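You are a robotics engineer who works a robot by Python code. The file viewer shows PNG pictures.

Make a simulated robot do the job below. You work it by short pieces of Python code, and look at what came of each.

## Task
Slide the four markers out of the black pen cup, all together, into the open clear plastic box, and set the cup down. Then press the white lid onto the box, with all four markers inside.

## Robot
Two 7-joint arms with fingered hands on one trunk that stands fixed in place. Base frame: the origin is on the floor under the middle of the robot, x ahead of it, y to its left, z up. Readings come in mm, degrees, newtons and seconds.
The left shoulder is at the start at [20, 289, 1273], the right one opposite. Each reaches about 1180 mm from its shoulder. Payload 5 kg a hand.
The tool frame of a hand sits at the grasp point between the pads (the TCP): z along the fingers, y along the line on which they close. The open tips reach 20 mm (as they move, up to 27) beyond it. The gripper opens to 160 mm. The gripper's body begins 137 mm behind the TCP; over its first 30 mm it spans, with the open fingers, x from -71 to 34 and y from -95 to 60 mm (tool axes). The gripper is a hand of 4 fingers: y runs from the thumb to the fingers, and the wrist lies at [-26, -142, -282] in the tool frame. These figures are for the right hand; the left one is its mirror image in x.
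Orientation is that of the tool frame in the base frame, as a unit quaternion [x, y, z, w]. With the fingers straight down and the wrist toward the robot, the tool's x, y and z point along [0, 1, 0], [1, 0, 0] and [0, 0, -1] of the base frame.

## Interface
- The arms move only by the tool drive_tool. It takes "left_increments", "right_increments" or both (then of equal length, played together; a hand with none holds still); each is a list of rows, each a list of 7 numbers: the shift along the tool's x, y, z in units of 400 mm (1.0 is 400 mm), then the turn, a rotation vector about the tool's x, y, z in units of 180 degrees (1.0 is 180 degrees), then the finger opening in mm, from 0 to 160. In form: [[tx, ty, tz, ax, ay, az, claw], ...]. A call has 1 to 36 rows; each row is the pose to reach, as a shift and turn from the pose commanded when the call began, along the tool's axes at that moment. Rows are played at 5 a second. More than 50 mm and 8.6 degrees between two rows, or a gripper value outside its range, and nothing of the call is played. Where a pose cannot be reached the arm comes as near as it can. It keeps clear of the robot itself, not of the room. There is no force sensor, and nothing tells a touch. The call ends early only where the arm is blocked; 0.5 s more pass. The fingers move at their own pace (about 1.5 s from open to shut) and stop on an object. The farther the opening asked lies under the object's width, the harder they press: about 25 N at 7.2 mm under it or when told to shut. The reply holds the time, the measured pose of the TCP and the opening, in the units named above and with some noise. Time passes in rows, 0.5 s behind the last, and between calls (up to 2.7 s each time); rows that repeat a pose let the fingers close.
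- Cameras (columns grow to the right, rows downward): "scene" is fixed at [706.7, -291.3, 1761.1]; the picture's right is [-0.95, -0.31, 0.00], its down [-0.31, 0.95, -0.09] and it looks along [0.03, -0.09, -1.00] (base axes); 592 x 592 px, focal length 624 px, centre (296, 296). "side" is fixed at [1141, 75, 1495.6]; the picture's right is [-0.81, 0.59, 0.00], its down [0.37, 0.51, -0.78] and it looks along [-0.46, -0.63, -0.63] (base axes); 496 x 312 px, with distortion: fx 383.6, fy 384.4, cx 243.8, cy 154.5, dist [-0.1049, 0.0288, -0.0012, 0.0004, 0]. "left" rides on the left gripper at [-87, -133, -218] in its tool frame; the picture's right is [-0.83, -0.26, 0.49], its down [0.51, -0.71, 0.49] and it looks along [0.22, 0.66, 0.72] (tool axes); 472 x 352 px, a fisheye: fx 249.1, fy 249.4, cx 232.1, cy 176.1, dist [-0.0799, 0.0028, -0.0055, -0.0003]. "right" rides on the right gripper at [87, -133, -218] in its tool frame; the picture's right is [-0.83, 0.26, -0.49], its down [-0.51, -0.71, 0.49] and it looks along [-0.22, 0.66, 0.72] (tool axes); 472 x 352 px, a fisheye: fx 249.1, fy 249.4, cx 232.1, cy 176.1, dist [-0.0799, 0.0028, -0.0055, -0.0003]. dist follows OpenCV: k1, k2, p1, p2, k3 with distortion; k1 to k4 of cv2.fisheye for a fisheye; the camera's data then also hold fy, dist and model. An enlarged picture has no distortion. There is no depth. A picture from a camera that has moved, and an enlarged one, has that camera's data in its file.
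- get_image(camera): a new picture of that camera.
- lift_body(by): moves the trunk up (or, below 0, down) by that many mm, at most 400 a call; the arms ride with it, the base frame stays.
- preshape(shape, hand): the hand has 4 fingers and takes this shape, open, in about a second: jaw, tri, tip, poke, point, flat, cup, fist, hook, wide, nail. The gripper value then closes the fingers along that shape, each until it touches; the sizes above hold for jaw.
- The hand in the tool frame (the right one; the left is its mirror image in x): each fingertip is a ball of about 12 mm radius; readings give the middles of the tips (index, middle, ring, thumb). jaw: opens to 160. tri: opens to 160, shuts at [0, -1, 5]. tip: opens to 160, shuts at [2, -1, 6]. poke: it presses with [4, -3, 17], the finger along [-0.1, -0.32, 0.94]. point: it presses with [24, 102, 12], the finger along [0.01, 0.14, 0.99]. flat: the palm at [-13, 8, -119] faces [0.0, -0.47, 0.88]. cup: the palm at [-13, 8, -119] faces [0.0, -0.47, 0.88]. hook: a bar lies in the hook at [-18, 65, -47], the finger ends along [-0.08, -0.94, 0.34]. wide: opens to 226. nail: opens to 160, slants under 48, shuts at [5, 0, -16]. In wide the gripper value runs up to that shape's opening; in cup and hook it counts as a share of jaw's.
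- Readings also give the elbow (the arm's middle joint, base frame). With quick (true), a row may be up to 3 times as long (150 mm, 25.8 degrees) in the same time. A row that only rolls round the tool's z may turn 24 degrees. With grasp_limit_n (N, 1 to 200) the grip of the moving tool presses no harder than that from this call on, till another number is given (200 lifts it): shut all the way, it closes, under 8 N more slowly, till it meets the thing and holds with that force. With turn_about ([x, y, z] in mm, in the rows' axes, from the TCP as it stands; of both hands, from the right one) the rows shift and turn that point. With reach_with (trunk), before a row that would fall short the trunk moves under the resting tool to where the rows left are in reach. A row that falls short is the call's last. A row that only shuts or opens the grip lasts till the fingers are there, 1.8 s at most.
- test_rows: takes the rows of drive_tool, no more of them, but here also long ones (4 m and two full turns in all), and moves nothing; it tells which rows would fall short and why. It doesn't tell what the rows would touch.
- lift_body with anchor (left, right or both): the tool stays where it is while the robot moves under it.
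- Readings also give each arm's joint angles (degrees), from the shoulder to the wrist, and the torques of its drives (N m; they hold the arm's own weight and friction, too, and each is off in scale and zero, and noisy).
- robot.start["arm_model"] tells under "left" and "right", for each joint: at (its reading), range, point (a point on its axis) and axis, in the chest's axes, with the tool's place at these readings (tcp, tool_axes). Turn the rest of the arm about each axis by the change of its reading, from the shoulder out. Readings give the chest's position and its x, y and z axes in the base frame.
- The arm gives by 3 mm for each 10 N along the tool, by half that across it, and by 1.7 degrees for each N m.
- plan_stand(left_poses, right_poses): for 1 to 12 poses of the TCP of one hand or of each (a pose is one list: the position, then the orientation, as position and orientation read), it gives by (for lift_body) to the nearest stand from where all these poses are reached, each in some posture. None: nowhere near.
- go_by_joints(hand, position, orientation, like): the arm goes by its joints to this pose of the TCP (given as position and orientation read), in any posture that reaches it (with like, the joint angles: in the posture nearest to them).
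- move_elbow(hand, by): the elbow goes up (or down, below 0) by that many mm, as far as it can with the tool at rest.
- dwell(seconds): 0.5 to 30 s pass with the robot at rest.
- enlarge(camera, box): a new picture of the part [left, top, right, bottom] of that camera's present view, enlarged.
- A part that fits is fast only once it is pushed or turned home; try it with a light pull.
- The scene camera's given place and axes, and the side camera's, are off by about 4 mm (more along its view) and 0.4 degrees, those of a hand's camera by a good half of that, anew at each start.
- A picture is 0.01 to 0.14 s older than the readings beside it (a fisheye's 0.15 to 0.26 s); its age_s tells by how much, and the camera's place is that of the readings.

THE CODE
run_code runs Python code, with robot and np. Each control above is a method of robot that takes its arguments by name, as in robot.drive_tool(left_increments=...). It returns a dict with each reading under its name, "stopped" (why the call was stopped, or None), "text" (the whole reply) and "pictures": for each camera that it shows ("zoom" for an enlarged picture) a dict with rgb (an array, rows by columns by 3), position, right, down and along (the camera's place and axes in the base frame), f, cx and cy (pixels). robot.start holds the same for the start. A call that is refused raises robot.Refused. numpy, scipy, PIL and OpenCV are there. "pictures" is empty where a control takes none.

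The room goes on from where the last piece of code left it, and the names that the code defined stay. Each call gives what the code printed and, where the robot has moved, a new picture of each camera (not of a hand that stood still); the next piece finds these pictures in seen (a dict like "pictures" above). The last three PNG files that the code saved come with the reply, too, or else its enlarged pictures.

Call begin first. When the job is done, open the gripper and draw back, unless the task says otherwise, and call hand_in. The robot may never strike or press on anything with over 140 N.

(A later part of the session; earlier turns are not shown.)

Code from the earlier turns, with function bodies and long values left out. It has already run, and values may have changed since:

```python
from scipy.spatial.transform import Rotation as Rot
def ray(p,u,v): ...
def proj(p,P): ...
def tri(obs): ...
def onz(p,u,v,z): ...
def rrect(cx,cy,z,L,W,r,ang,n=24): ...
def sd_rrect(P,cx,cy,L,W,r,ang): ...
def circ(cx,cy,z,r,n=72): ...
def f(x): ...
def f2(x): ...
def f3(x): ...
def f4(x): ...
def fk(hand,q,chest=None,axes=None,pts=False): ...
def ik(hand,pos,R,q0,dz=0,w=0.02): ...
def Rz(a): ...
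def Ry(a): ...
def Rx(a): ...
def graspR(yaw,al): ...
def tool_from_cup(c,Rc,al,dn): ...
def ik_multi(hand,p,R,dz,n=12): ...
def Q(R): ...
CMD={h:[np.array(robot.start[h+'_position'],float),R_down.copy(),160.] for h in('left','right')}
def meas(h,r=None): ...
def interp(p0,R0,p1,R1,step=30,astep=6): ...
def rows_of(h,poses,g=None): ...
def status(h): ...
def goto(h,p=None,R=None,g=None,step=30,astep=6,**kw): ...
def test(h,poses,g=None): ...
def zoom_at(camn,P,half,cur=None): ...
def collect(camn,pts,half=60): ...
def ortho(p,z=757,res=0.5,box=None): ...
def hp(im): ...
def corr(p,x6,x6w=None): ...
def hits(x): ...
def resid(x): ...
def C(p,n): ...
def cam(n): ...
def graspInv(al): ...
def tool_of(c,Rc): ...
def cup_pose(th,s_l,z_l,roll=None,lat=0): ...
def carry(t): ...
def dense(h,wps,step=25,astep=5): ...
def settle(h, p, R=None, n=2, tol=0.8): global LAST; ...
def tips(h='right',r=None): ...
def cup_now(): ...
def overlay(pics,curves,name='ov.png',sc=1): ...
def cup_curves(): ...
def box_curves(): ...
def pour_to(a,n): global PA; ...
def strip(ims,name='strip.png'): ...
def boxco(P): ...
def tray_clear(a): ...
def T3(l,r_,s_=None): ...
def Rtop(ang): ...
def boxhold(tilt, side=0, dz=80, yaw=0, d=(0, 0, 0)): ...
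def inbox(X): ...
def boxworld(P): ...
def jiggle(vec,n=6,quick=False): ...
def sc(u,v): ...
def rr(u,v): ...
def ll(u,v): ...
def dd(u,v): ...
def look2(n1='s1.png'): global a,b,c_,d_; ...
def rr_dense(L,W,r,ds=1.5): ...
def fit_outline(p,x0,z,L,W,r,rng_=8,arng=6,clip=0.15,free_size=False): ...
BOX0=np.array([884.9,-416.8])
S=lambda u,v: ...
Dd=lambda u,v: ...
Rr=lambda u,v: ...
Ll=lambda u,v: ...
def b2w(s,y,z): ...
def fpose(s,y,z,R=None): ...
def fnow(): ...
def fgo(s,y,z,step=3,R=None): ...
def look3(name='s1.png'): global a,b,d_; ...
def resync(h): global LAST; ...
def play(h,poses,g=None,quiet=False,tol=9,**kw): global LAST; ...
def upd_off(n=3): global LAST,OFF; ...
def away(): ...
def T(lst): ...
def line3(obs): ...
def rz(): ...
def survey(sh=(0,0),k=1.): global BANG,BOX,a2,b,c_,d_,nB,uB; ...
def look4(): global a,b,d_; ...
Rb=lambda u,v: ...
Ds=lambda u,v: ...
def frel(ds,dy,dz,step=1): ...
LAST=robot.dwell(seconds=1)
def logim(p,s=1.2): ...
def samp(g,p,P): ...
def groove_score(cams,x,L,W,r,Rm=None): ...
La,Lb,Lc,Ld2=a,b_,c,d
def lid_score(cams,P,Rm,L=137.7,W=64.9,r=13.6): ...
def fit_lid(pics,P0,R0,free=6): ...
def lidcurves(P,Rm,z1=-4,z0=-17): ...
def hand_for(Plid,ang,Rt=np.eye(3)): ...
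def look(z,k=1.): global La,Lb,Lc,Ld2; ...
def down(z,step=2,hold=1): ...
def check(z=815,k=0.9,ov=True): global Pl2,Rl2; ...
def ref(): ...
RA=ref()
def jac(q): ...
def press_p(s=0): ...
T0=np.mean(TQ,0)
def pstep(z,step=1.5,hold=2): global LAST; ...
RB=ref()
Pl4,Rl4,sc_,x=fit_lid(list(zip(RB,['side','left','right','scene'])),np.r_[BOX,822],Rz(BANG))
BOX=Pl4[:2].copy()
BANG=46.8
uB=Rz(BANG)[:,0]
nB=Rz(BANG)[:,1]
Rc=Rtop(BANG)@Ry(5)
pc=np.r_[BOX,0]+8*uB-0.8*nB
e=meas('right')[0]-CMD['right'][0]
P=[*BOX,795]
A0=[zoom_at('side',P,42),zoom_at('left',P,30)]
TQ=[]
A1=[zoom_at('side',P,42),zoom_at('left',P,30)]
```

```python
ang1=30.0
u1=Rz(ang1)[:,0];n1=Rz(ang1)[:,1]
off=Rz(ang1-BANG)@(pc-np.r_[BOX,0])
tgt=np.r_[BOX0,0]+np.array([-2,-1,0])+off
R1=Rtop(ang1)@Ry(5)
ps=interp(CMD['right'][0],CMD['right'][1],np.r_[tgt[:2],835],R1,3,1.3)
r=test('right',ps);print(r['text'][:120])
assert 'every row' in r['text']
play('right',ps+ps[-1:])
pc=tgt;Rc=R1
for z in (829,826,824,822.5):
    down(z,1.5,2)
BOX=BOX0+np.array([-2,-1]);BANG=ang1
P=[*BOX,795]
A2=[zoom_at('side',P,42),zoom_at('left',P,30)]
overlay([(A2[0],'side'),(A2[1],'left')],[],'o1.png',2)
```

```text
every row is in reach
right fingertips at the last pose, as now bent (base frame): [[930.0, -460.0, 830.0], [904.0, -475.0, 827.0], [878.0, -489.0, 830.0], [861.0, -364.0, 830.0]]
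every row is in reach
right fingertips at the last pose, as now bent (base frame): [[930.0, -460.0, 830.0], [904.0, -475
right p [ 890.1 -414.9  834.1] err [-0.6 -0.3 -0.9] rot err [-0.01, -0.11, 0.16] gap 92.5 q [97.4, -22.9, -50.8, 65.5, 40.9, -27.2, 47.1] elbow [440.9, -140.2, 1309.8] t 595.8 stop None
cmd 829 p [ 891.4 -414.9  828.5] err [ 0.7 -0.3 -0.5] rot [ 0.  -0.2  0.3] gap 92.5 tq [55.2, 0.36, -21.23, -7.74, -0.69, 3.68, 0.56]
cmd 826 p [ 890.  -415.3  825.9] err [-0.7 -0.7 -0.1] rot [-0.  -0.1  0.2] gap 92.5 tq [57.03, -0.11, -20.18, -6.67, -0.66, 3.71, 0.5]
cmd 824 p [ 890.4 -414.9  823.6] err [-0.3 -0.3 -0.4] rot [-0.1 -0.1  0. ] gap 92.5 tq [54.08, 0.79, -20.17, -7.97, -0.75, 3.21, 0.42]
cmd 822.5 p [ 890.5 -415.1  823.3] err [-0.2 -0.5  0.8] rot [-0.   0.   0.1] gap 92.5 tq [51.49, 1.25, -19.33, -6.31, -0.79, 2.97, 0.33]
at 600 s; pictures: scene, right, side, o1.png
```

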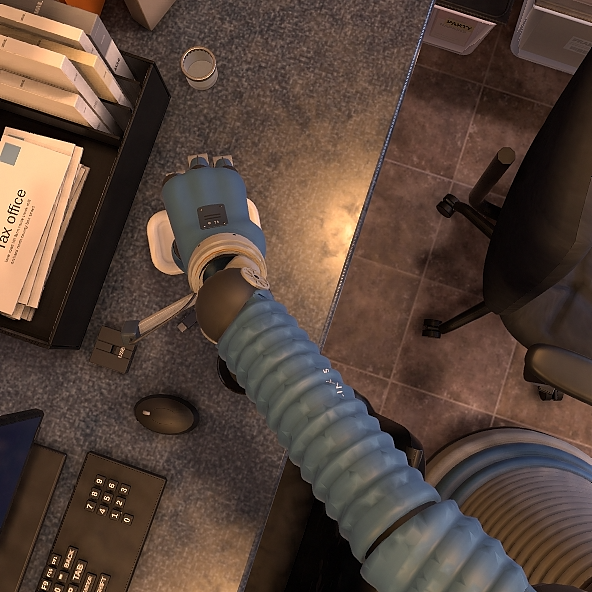

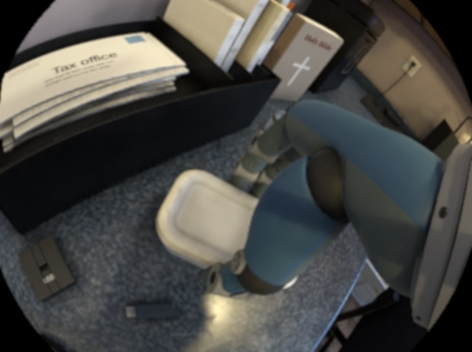

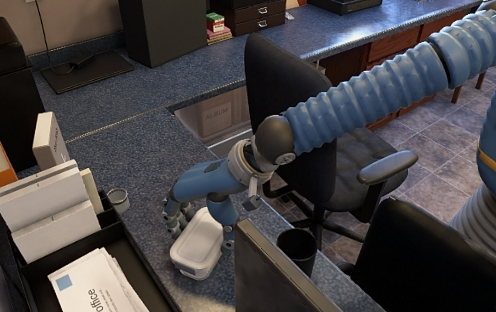

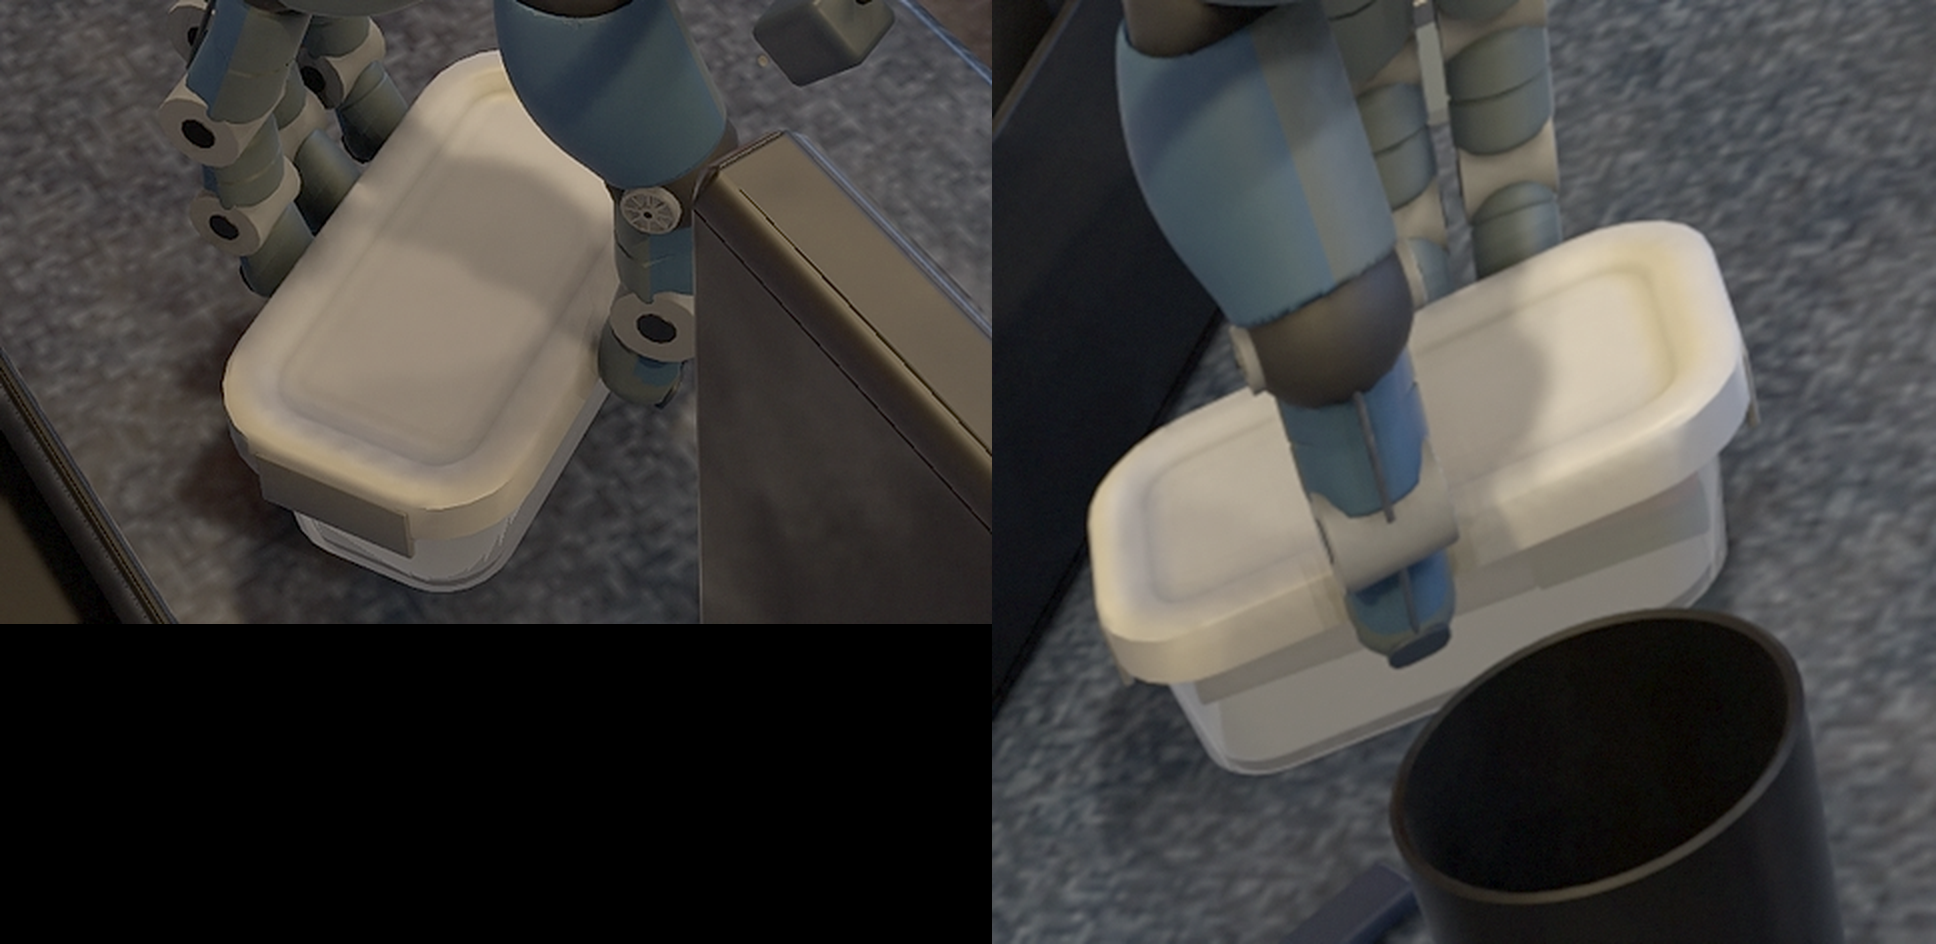

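```python
down(823.3,1,1)
for g in (95,100,112,128):
    goto('right',g=g,quiet=True)
goto('right',np.r_[pc[:2],872],Rc,step=10)
goto('right',g=14,quiet=True)
uB=Rz(BANG)[:,0];nB=Rz(BANG)[:,1];RPr=Rtop(BANG)@Ry(4);Rc=RPr
for s in (30,-30):
    pc=press_p(s)
    goto('right',np.r_[pc[:2],864],Rc,step=12,quiet=True)
    TQ=[]
    for z in (854,850):
        down(z,3,2);TQ.append(LAST['right_joint torques'])
    T0=np.mean(TQ,0)
    for z in (843,837,831,826,823):
        r=pstep(z,2,2)
        if r is None or r[0]>36: break
    pstep(850,1.5,1)
    goto('right',np.r_[pc[:2],866],Rc,step=8,quiet=True)
goto('right',np.r_[pc[:2],910],Rc,step=12,quiet=True)
goto('right',[790,-560,960],Rtop(70),g=160,step=20,astep=4)
robot.dwell(seconds=1)
RC=ref()
Pl5,Rl5,sc_,x=fit_lid(list(zip(RC,['side','left','right','scene'])),np.r_[BOX,822],Rz(BANG));print(np.round(Pl5,1),np.round(np.degrees(Rot.from_matrix(Rz(BANG).T@Rl5).as_rotvec()),1),sc_)
overlay([(RC[0],'side'),(RC[1],'left')],[],'o1.png',2)
overlay([(RC[2],'right'),(RC[3],'scene')],lidcurves(Pl5,Rl5)[:1],'o2.png',1.3)
```

```text
cmd 823.3 p [ 890.4 -415.1  823.4] err [-0.3 -0.5  0.1] rot [-0.   0.   0.1] gap 92.5 tq [52.17, 0.24, -18.24, -5.79, -0.78, 3.01, 0.21]
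right p [ 891.  -415.9  871.6] err [ 0.3 -1.3 -0.4] rot err [-0.29, 0.06, 0.15] gap 127.4 q [101.7, -22.5, -47.6, 67.1, 36.1, -27.7, 48.1] elbow [439.7, -142.4, 1339.3] t 604.3 stop None
cmd 854 p [ 916.  -391.7  852.7] err [ 0.6 -0.7 -1.3] rot [-0.   0.1 -0.1] gap 13.6 tq [55.92, 0.73, -18.25, -7.55, -1.13, 2.97, 0.34]
cmd 850 p [ 914.4 -392.7  850. ] err [-1.  -1.7  0. ] rot [-0.   0.1 -0.1] gap 13.6 tq [56.1, -0.34, -18.32, -7.11, -1.09, 2.98, 0.53]
cmd 843 err [ 0.2 -1.4  1.9] z 844.9 F [-1. -0.  4.] tips z [840.1 837.9 840.4 839.9] gap 13.7 rot [-0.   0.1 -0.1] None
cmd 837 err [ 0.8 -2.4  6.8] z 843.8 F [-5.  1. 15.] tips z [838.9 835.8 839.4 838.8] gap 14.1 rot [-0.1  0.2 -0.1] None
cmd 831 err [ 1.9 -1.8 13.7] z 844.7 F [-7. -0. 27.] tips z [839.8 837.7 840.5 839.7] gap 14.2 rot [-0.2  0.4  0. ] None
cmd 826 err [ 2.9 -0.2 18.3] z 844.3 F [-8.  2. 33.] tips z [840.2 838.7 839.6 839.7] gap 15.3 rot [0.4 0.3 0.4] None
cmd 823 err [ 3.2 -0.3 21.1] z 844.1 F [-8.  1. 37.] tips z [840.  839.3 839.3 839.5] gap 16.0 rot [0.4 0.2 0.4] None
cmd 850 err [ 0.1 -1.4 -0.8] z 849.2 F [-2.  1.  0.] tips z [843.6 840.9 844.7 844.7] gap 13.6 rot [ 0.1  0.2 -0.1] None
cmd 854 p [ 862.4 -421.5  853.2] err [-1.  -0.5 -0.8] rot [-0.   0.1 -0.1] gap 13.6 tq [54.08, 0.17, -18.2, -8.44, -0.56, 3.17, 0.52]
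cmd 850 p [ 862.9 -421.4  850.2] err [-0.5 -0.4  0.2] rot [-0.   0.1 -0.1] gap 13.6 tq [53.34, 0.01, -19.03, -7.68, -0.63, 3.15, 0.48]
cmd 843 err [-0.  -2.   2.7] z 845.7 F [-1.  0.  5.] tips z [840.2 837.8 842.3 841.1] gap 13.3 rot [-0.3  0.2 -0.1] None
cmd 837 err [ 0.3 -1.3  8.3] z 845.3 F [-4.  0. 16.] tips z [839.7 837.7 842.  840.7] gap 13.2 rot [-0.3  0.4 -0.2] None
cmd 831 err [ 2.2 -1.2 12.6] z 843.6 F [-10.   1.  27.] tips z [837.9 837.1 839.9 839.2] gap 15.0 rot [0.1 0.4 0.1] None
cmd 826 err [ 1.7 -1.  18.8] z 844.8 F [-9.  0. 34.] tips z [839.1 837.1 841.1 840.4] gap 14.4 rot [0.1 0.4 0.1] None
cmd 823 err [ 1.7 -0.5 21.9] z 844.9 F [-10.   2.  39.] tips z [839.3 837.9 841.4 839.9] gap 12.8 rot [-0.1  0.4  0.2] None
cmd 850 err [-0.1  0.9 -0.5] z 849.5 F [-2.  0.  2.] tips z [844.  842.3 845.8 844.2] gap 14.0 rot [-0.   0.1 -0.1] None
right p [ 788.9 -561.3  959.9] err [-1.1 -1.3 -0.1] rot err [0.25, 0.04, -0.04] gap 155.3 q [132.0, 18.3, -12.8, 88.4, -5.2, -3.8, 2.3] elbow [355.1, -437.9, 1534.6] t 642.8 stop None
[ 885.  -422.2  823. ] [-0.  -0.1  0.4] 0.04605180397629738
at 644 s; pictures: scene, right, side, o1.png, o2.png
```

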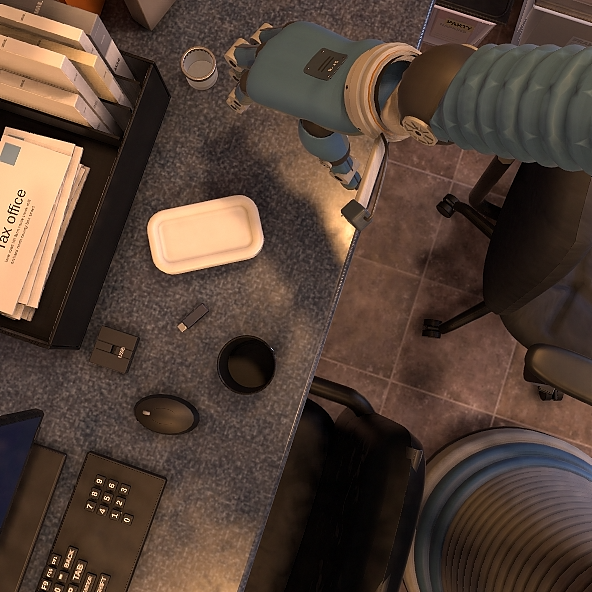

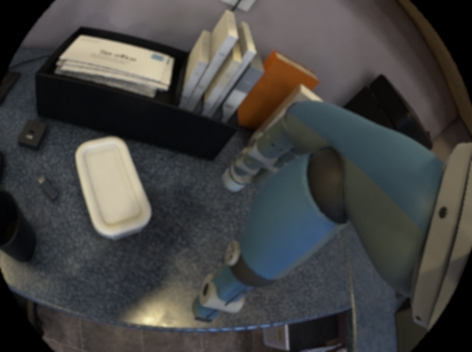

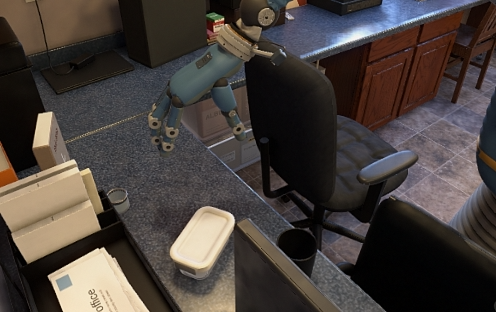

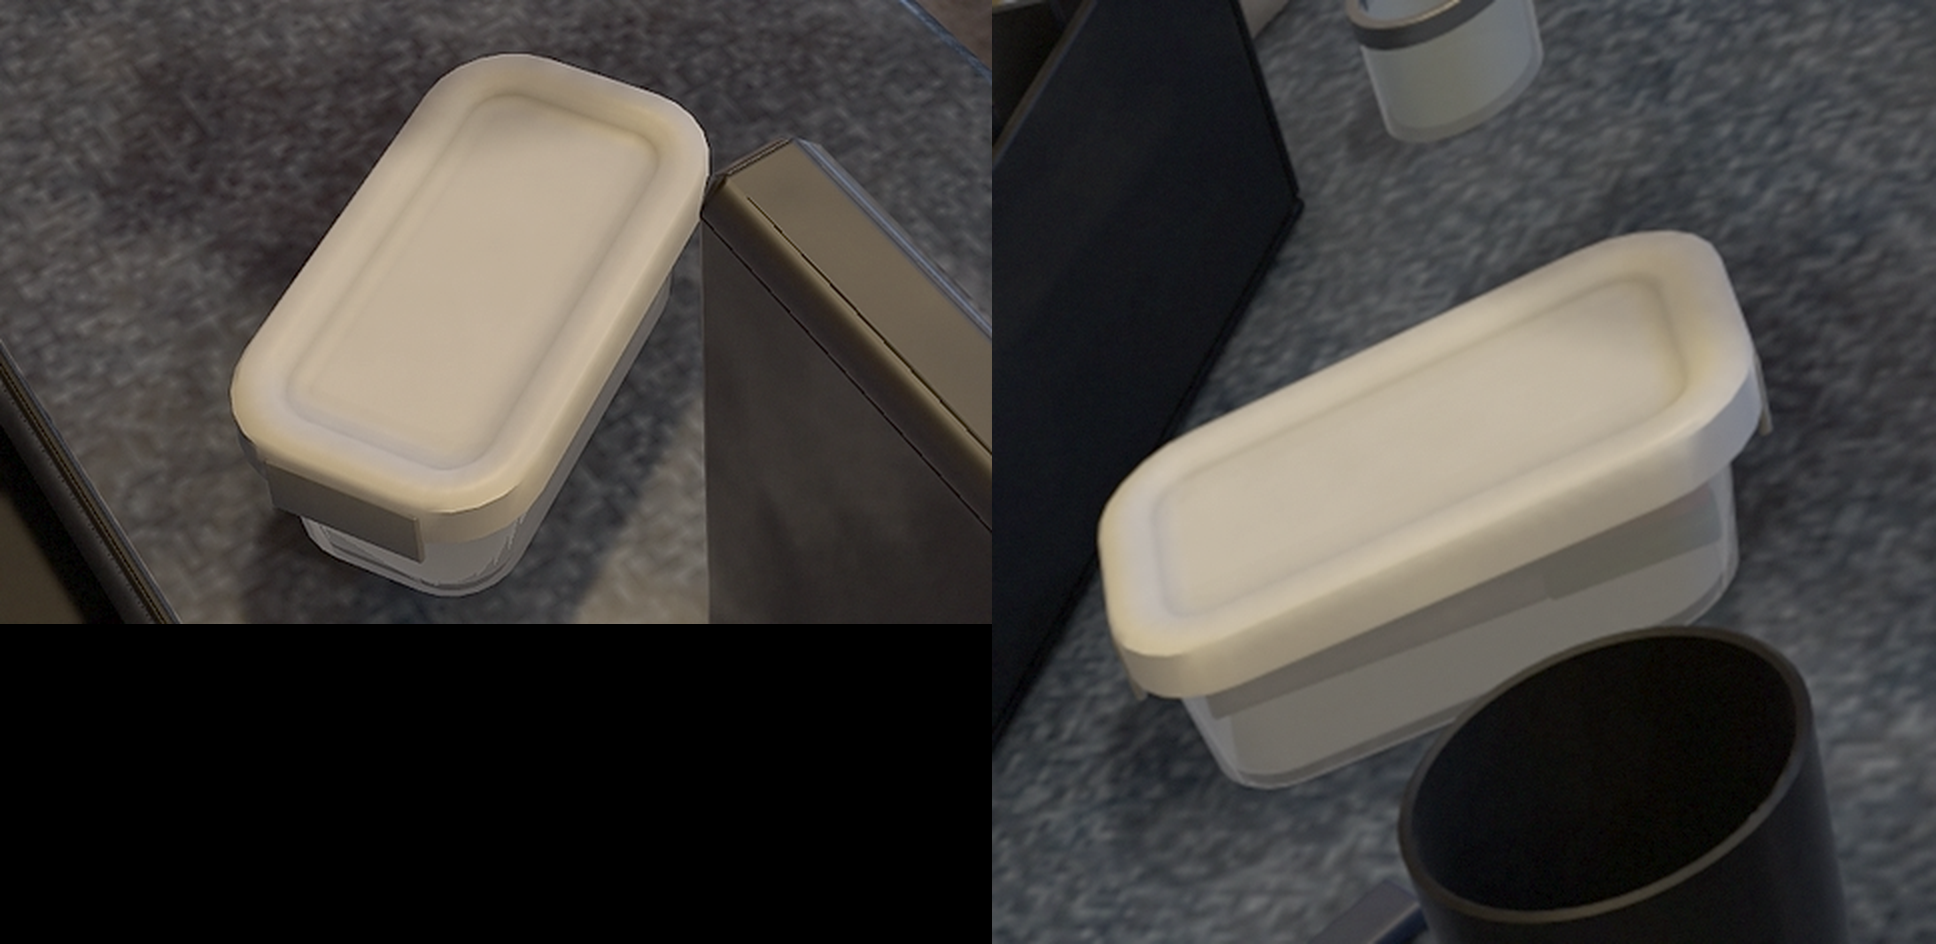

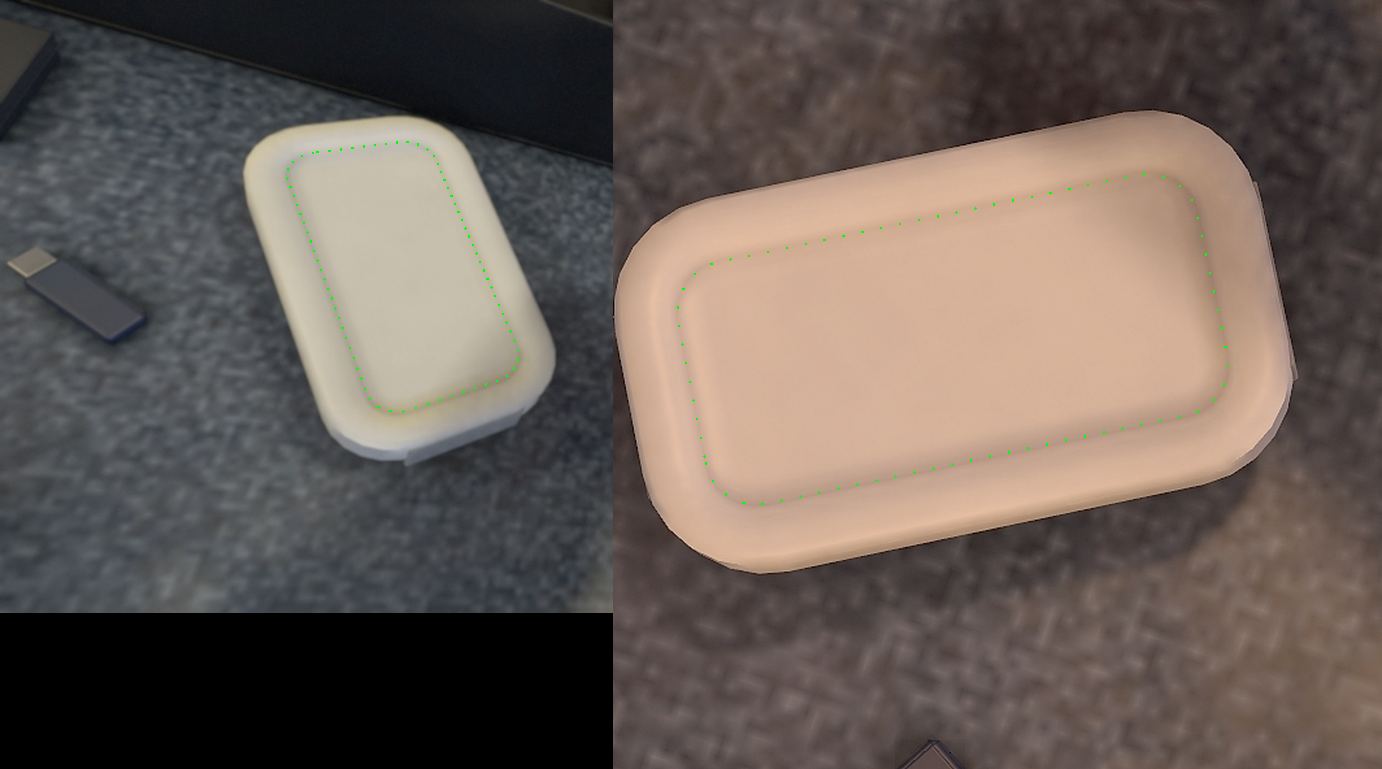

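```python
ps=interp(CMD['right'][0],CMD['right'][1],np.array([700,-660,1060.]),Rtop(90),22,4)
r=test('right',ps);assert 'every row' in r['text']
play('right',ps,160)
robot.dwell(seconds=2)
p=robot.get_image(camera='scene')['pictures']['scene']
cupz=zoom_at('scene',[759,-258,820],45)
strip([robot.start['pictures']['scene'],p,cupz],'cmp.png')
```

```text
every row is in reach
right fingertips at the last pose, as now bent (base frame): [[790.0, -649.0, 1054.0], [792.0, -680.0, 1052.0], [793.0, -708.0, 1059.0], [607.0, -660.0, 1057.0]]
right p [ 699.7 -661.6 1060.1] err [-0.3 -1.6  0.1] rot err [0.32, -0.16, 0.08] gap 155.3 q [153.2, 43.7, -10.2, 88.8, -21.7, -21.1, -23.8] elbow [194.2, -600.9, 1547.2] t 646.8 stop None
at 649 s; pictures: scene, right, side, cmp.png
```

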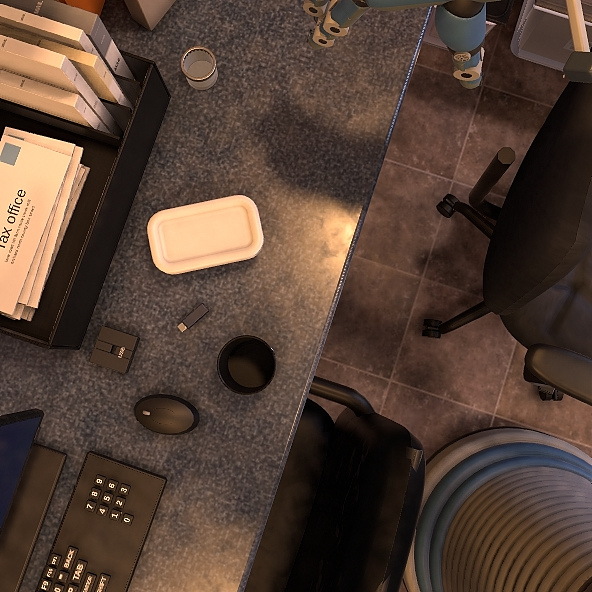

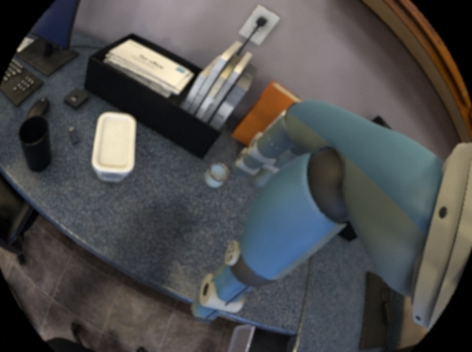

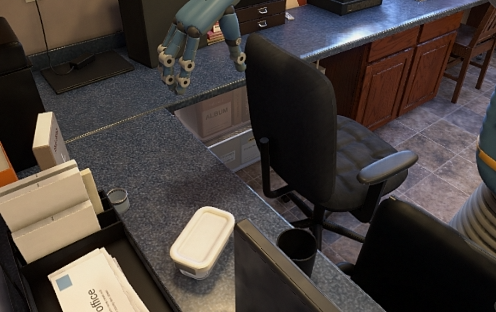

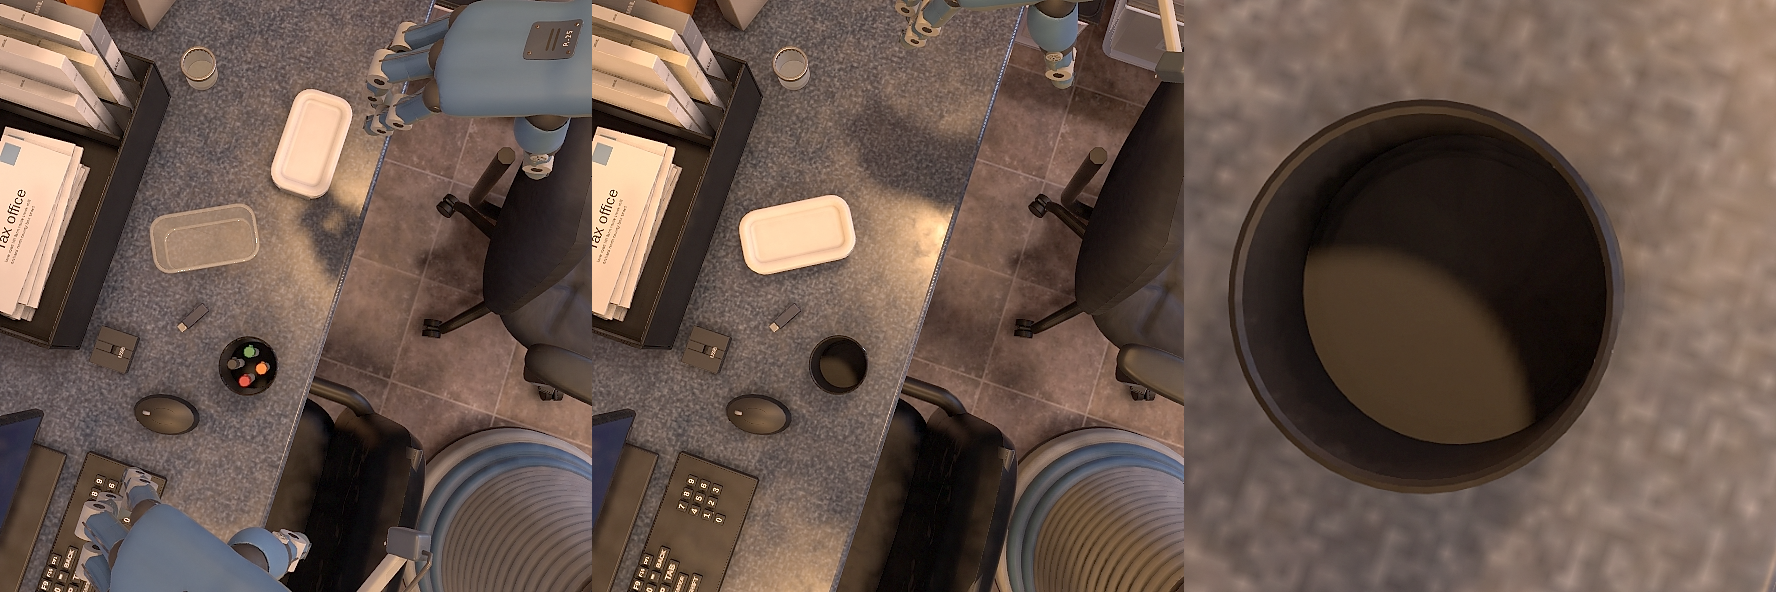

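Request:
hand_in()

```text
Handed in.
```

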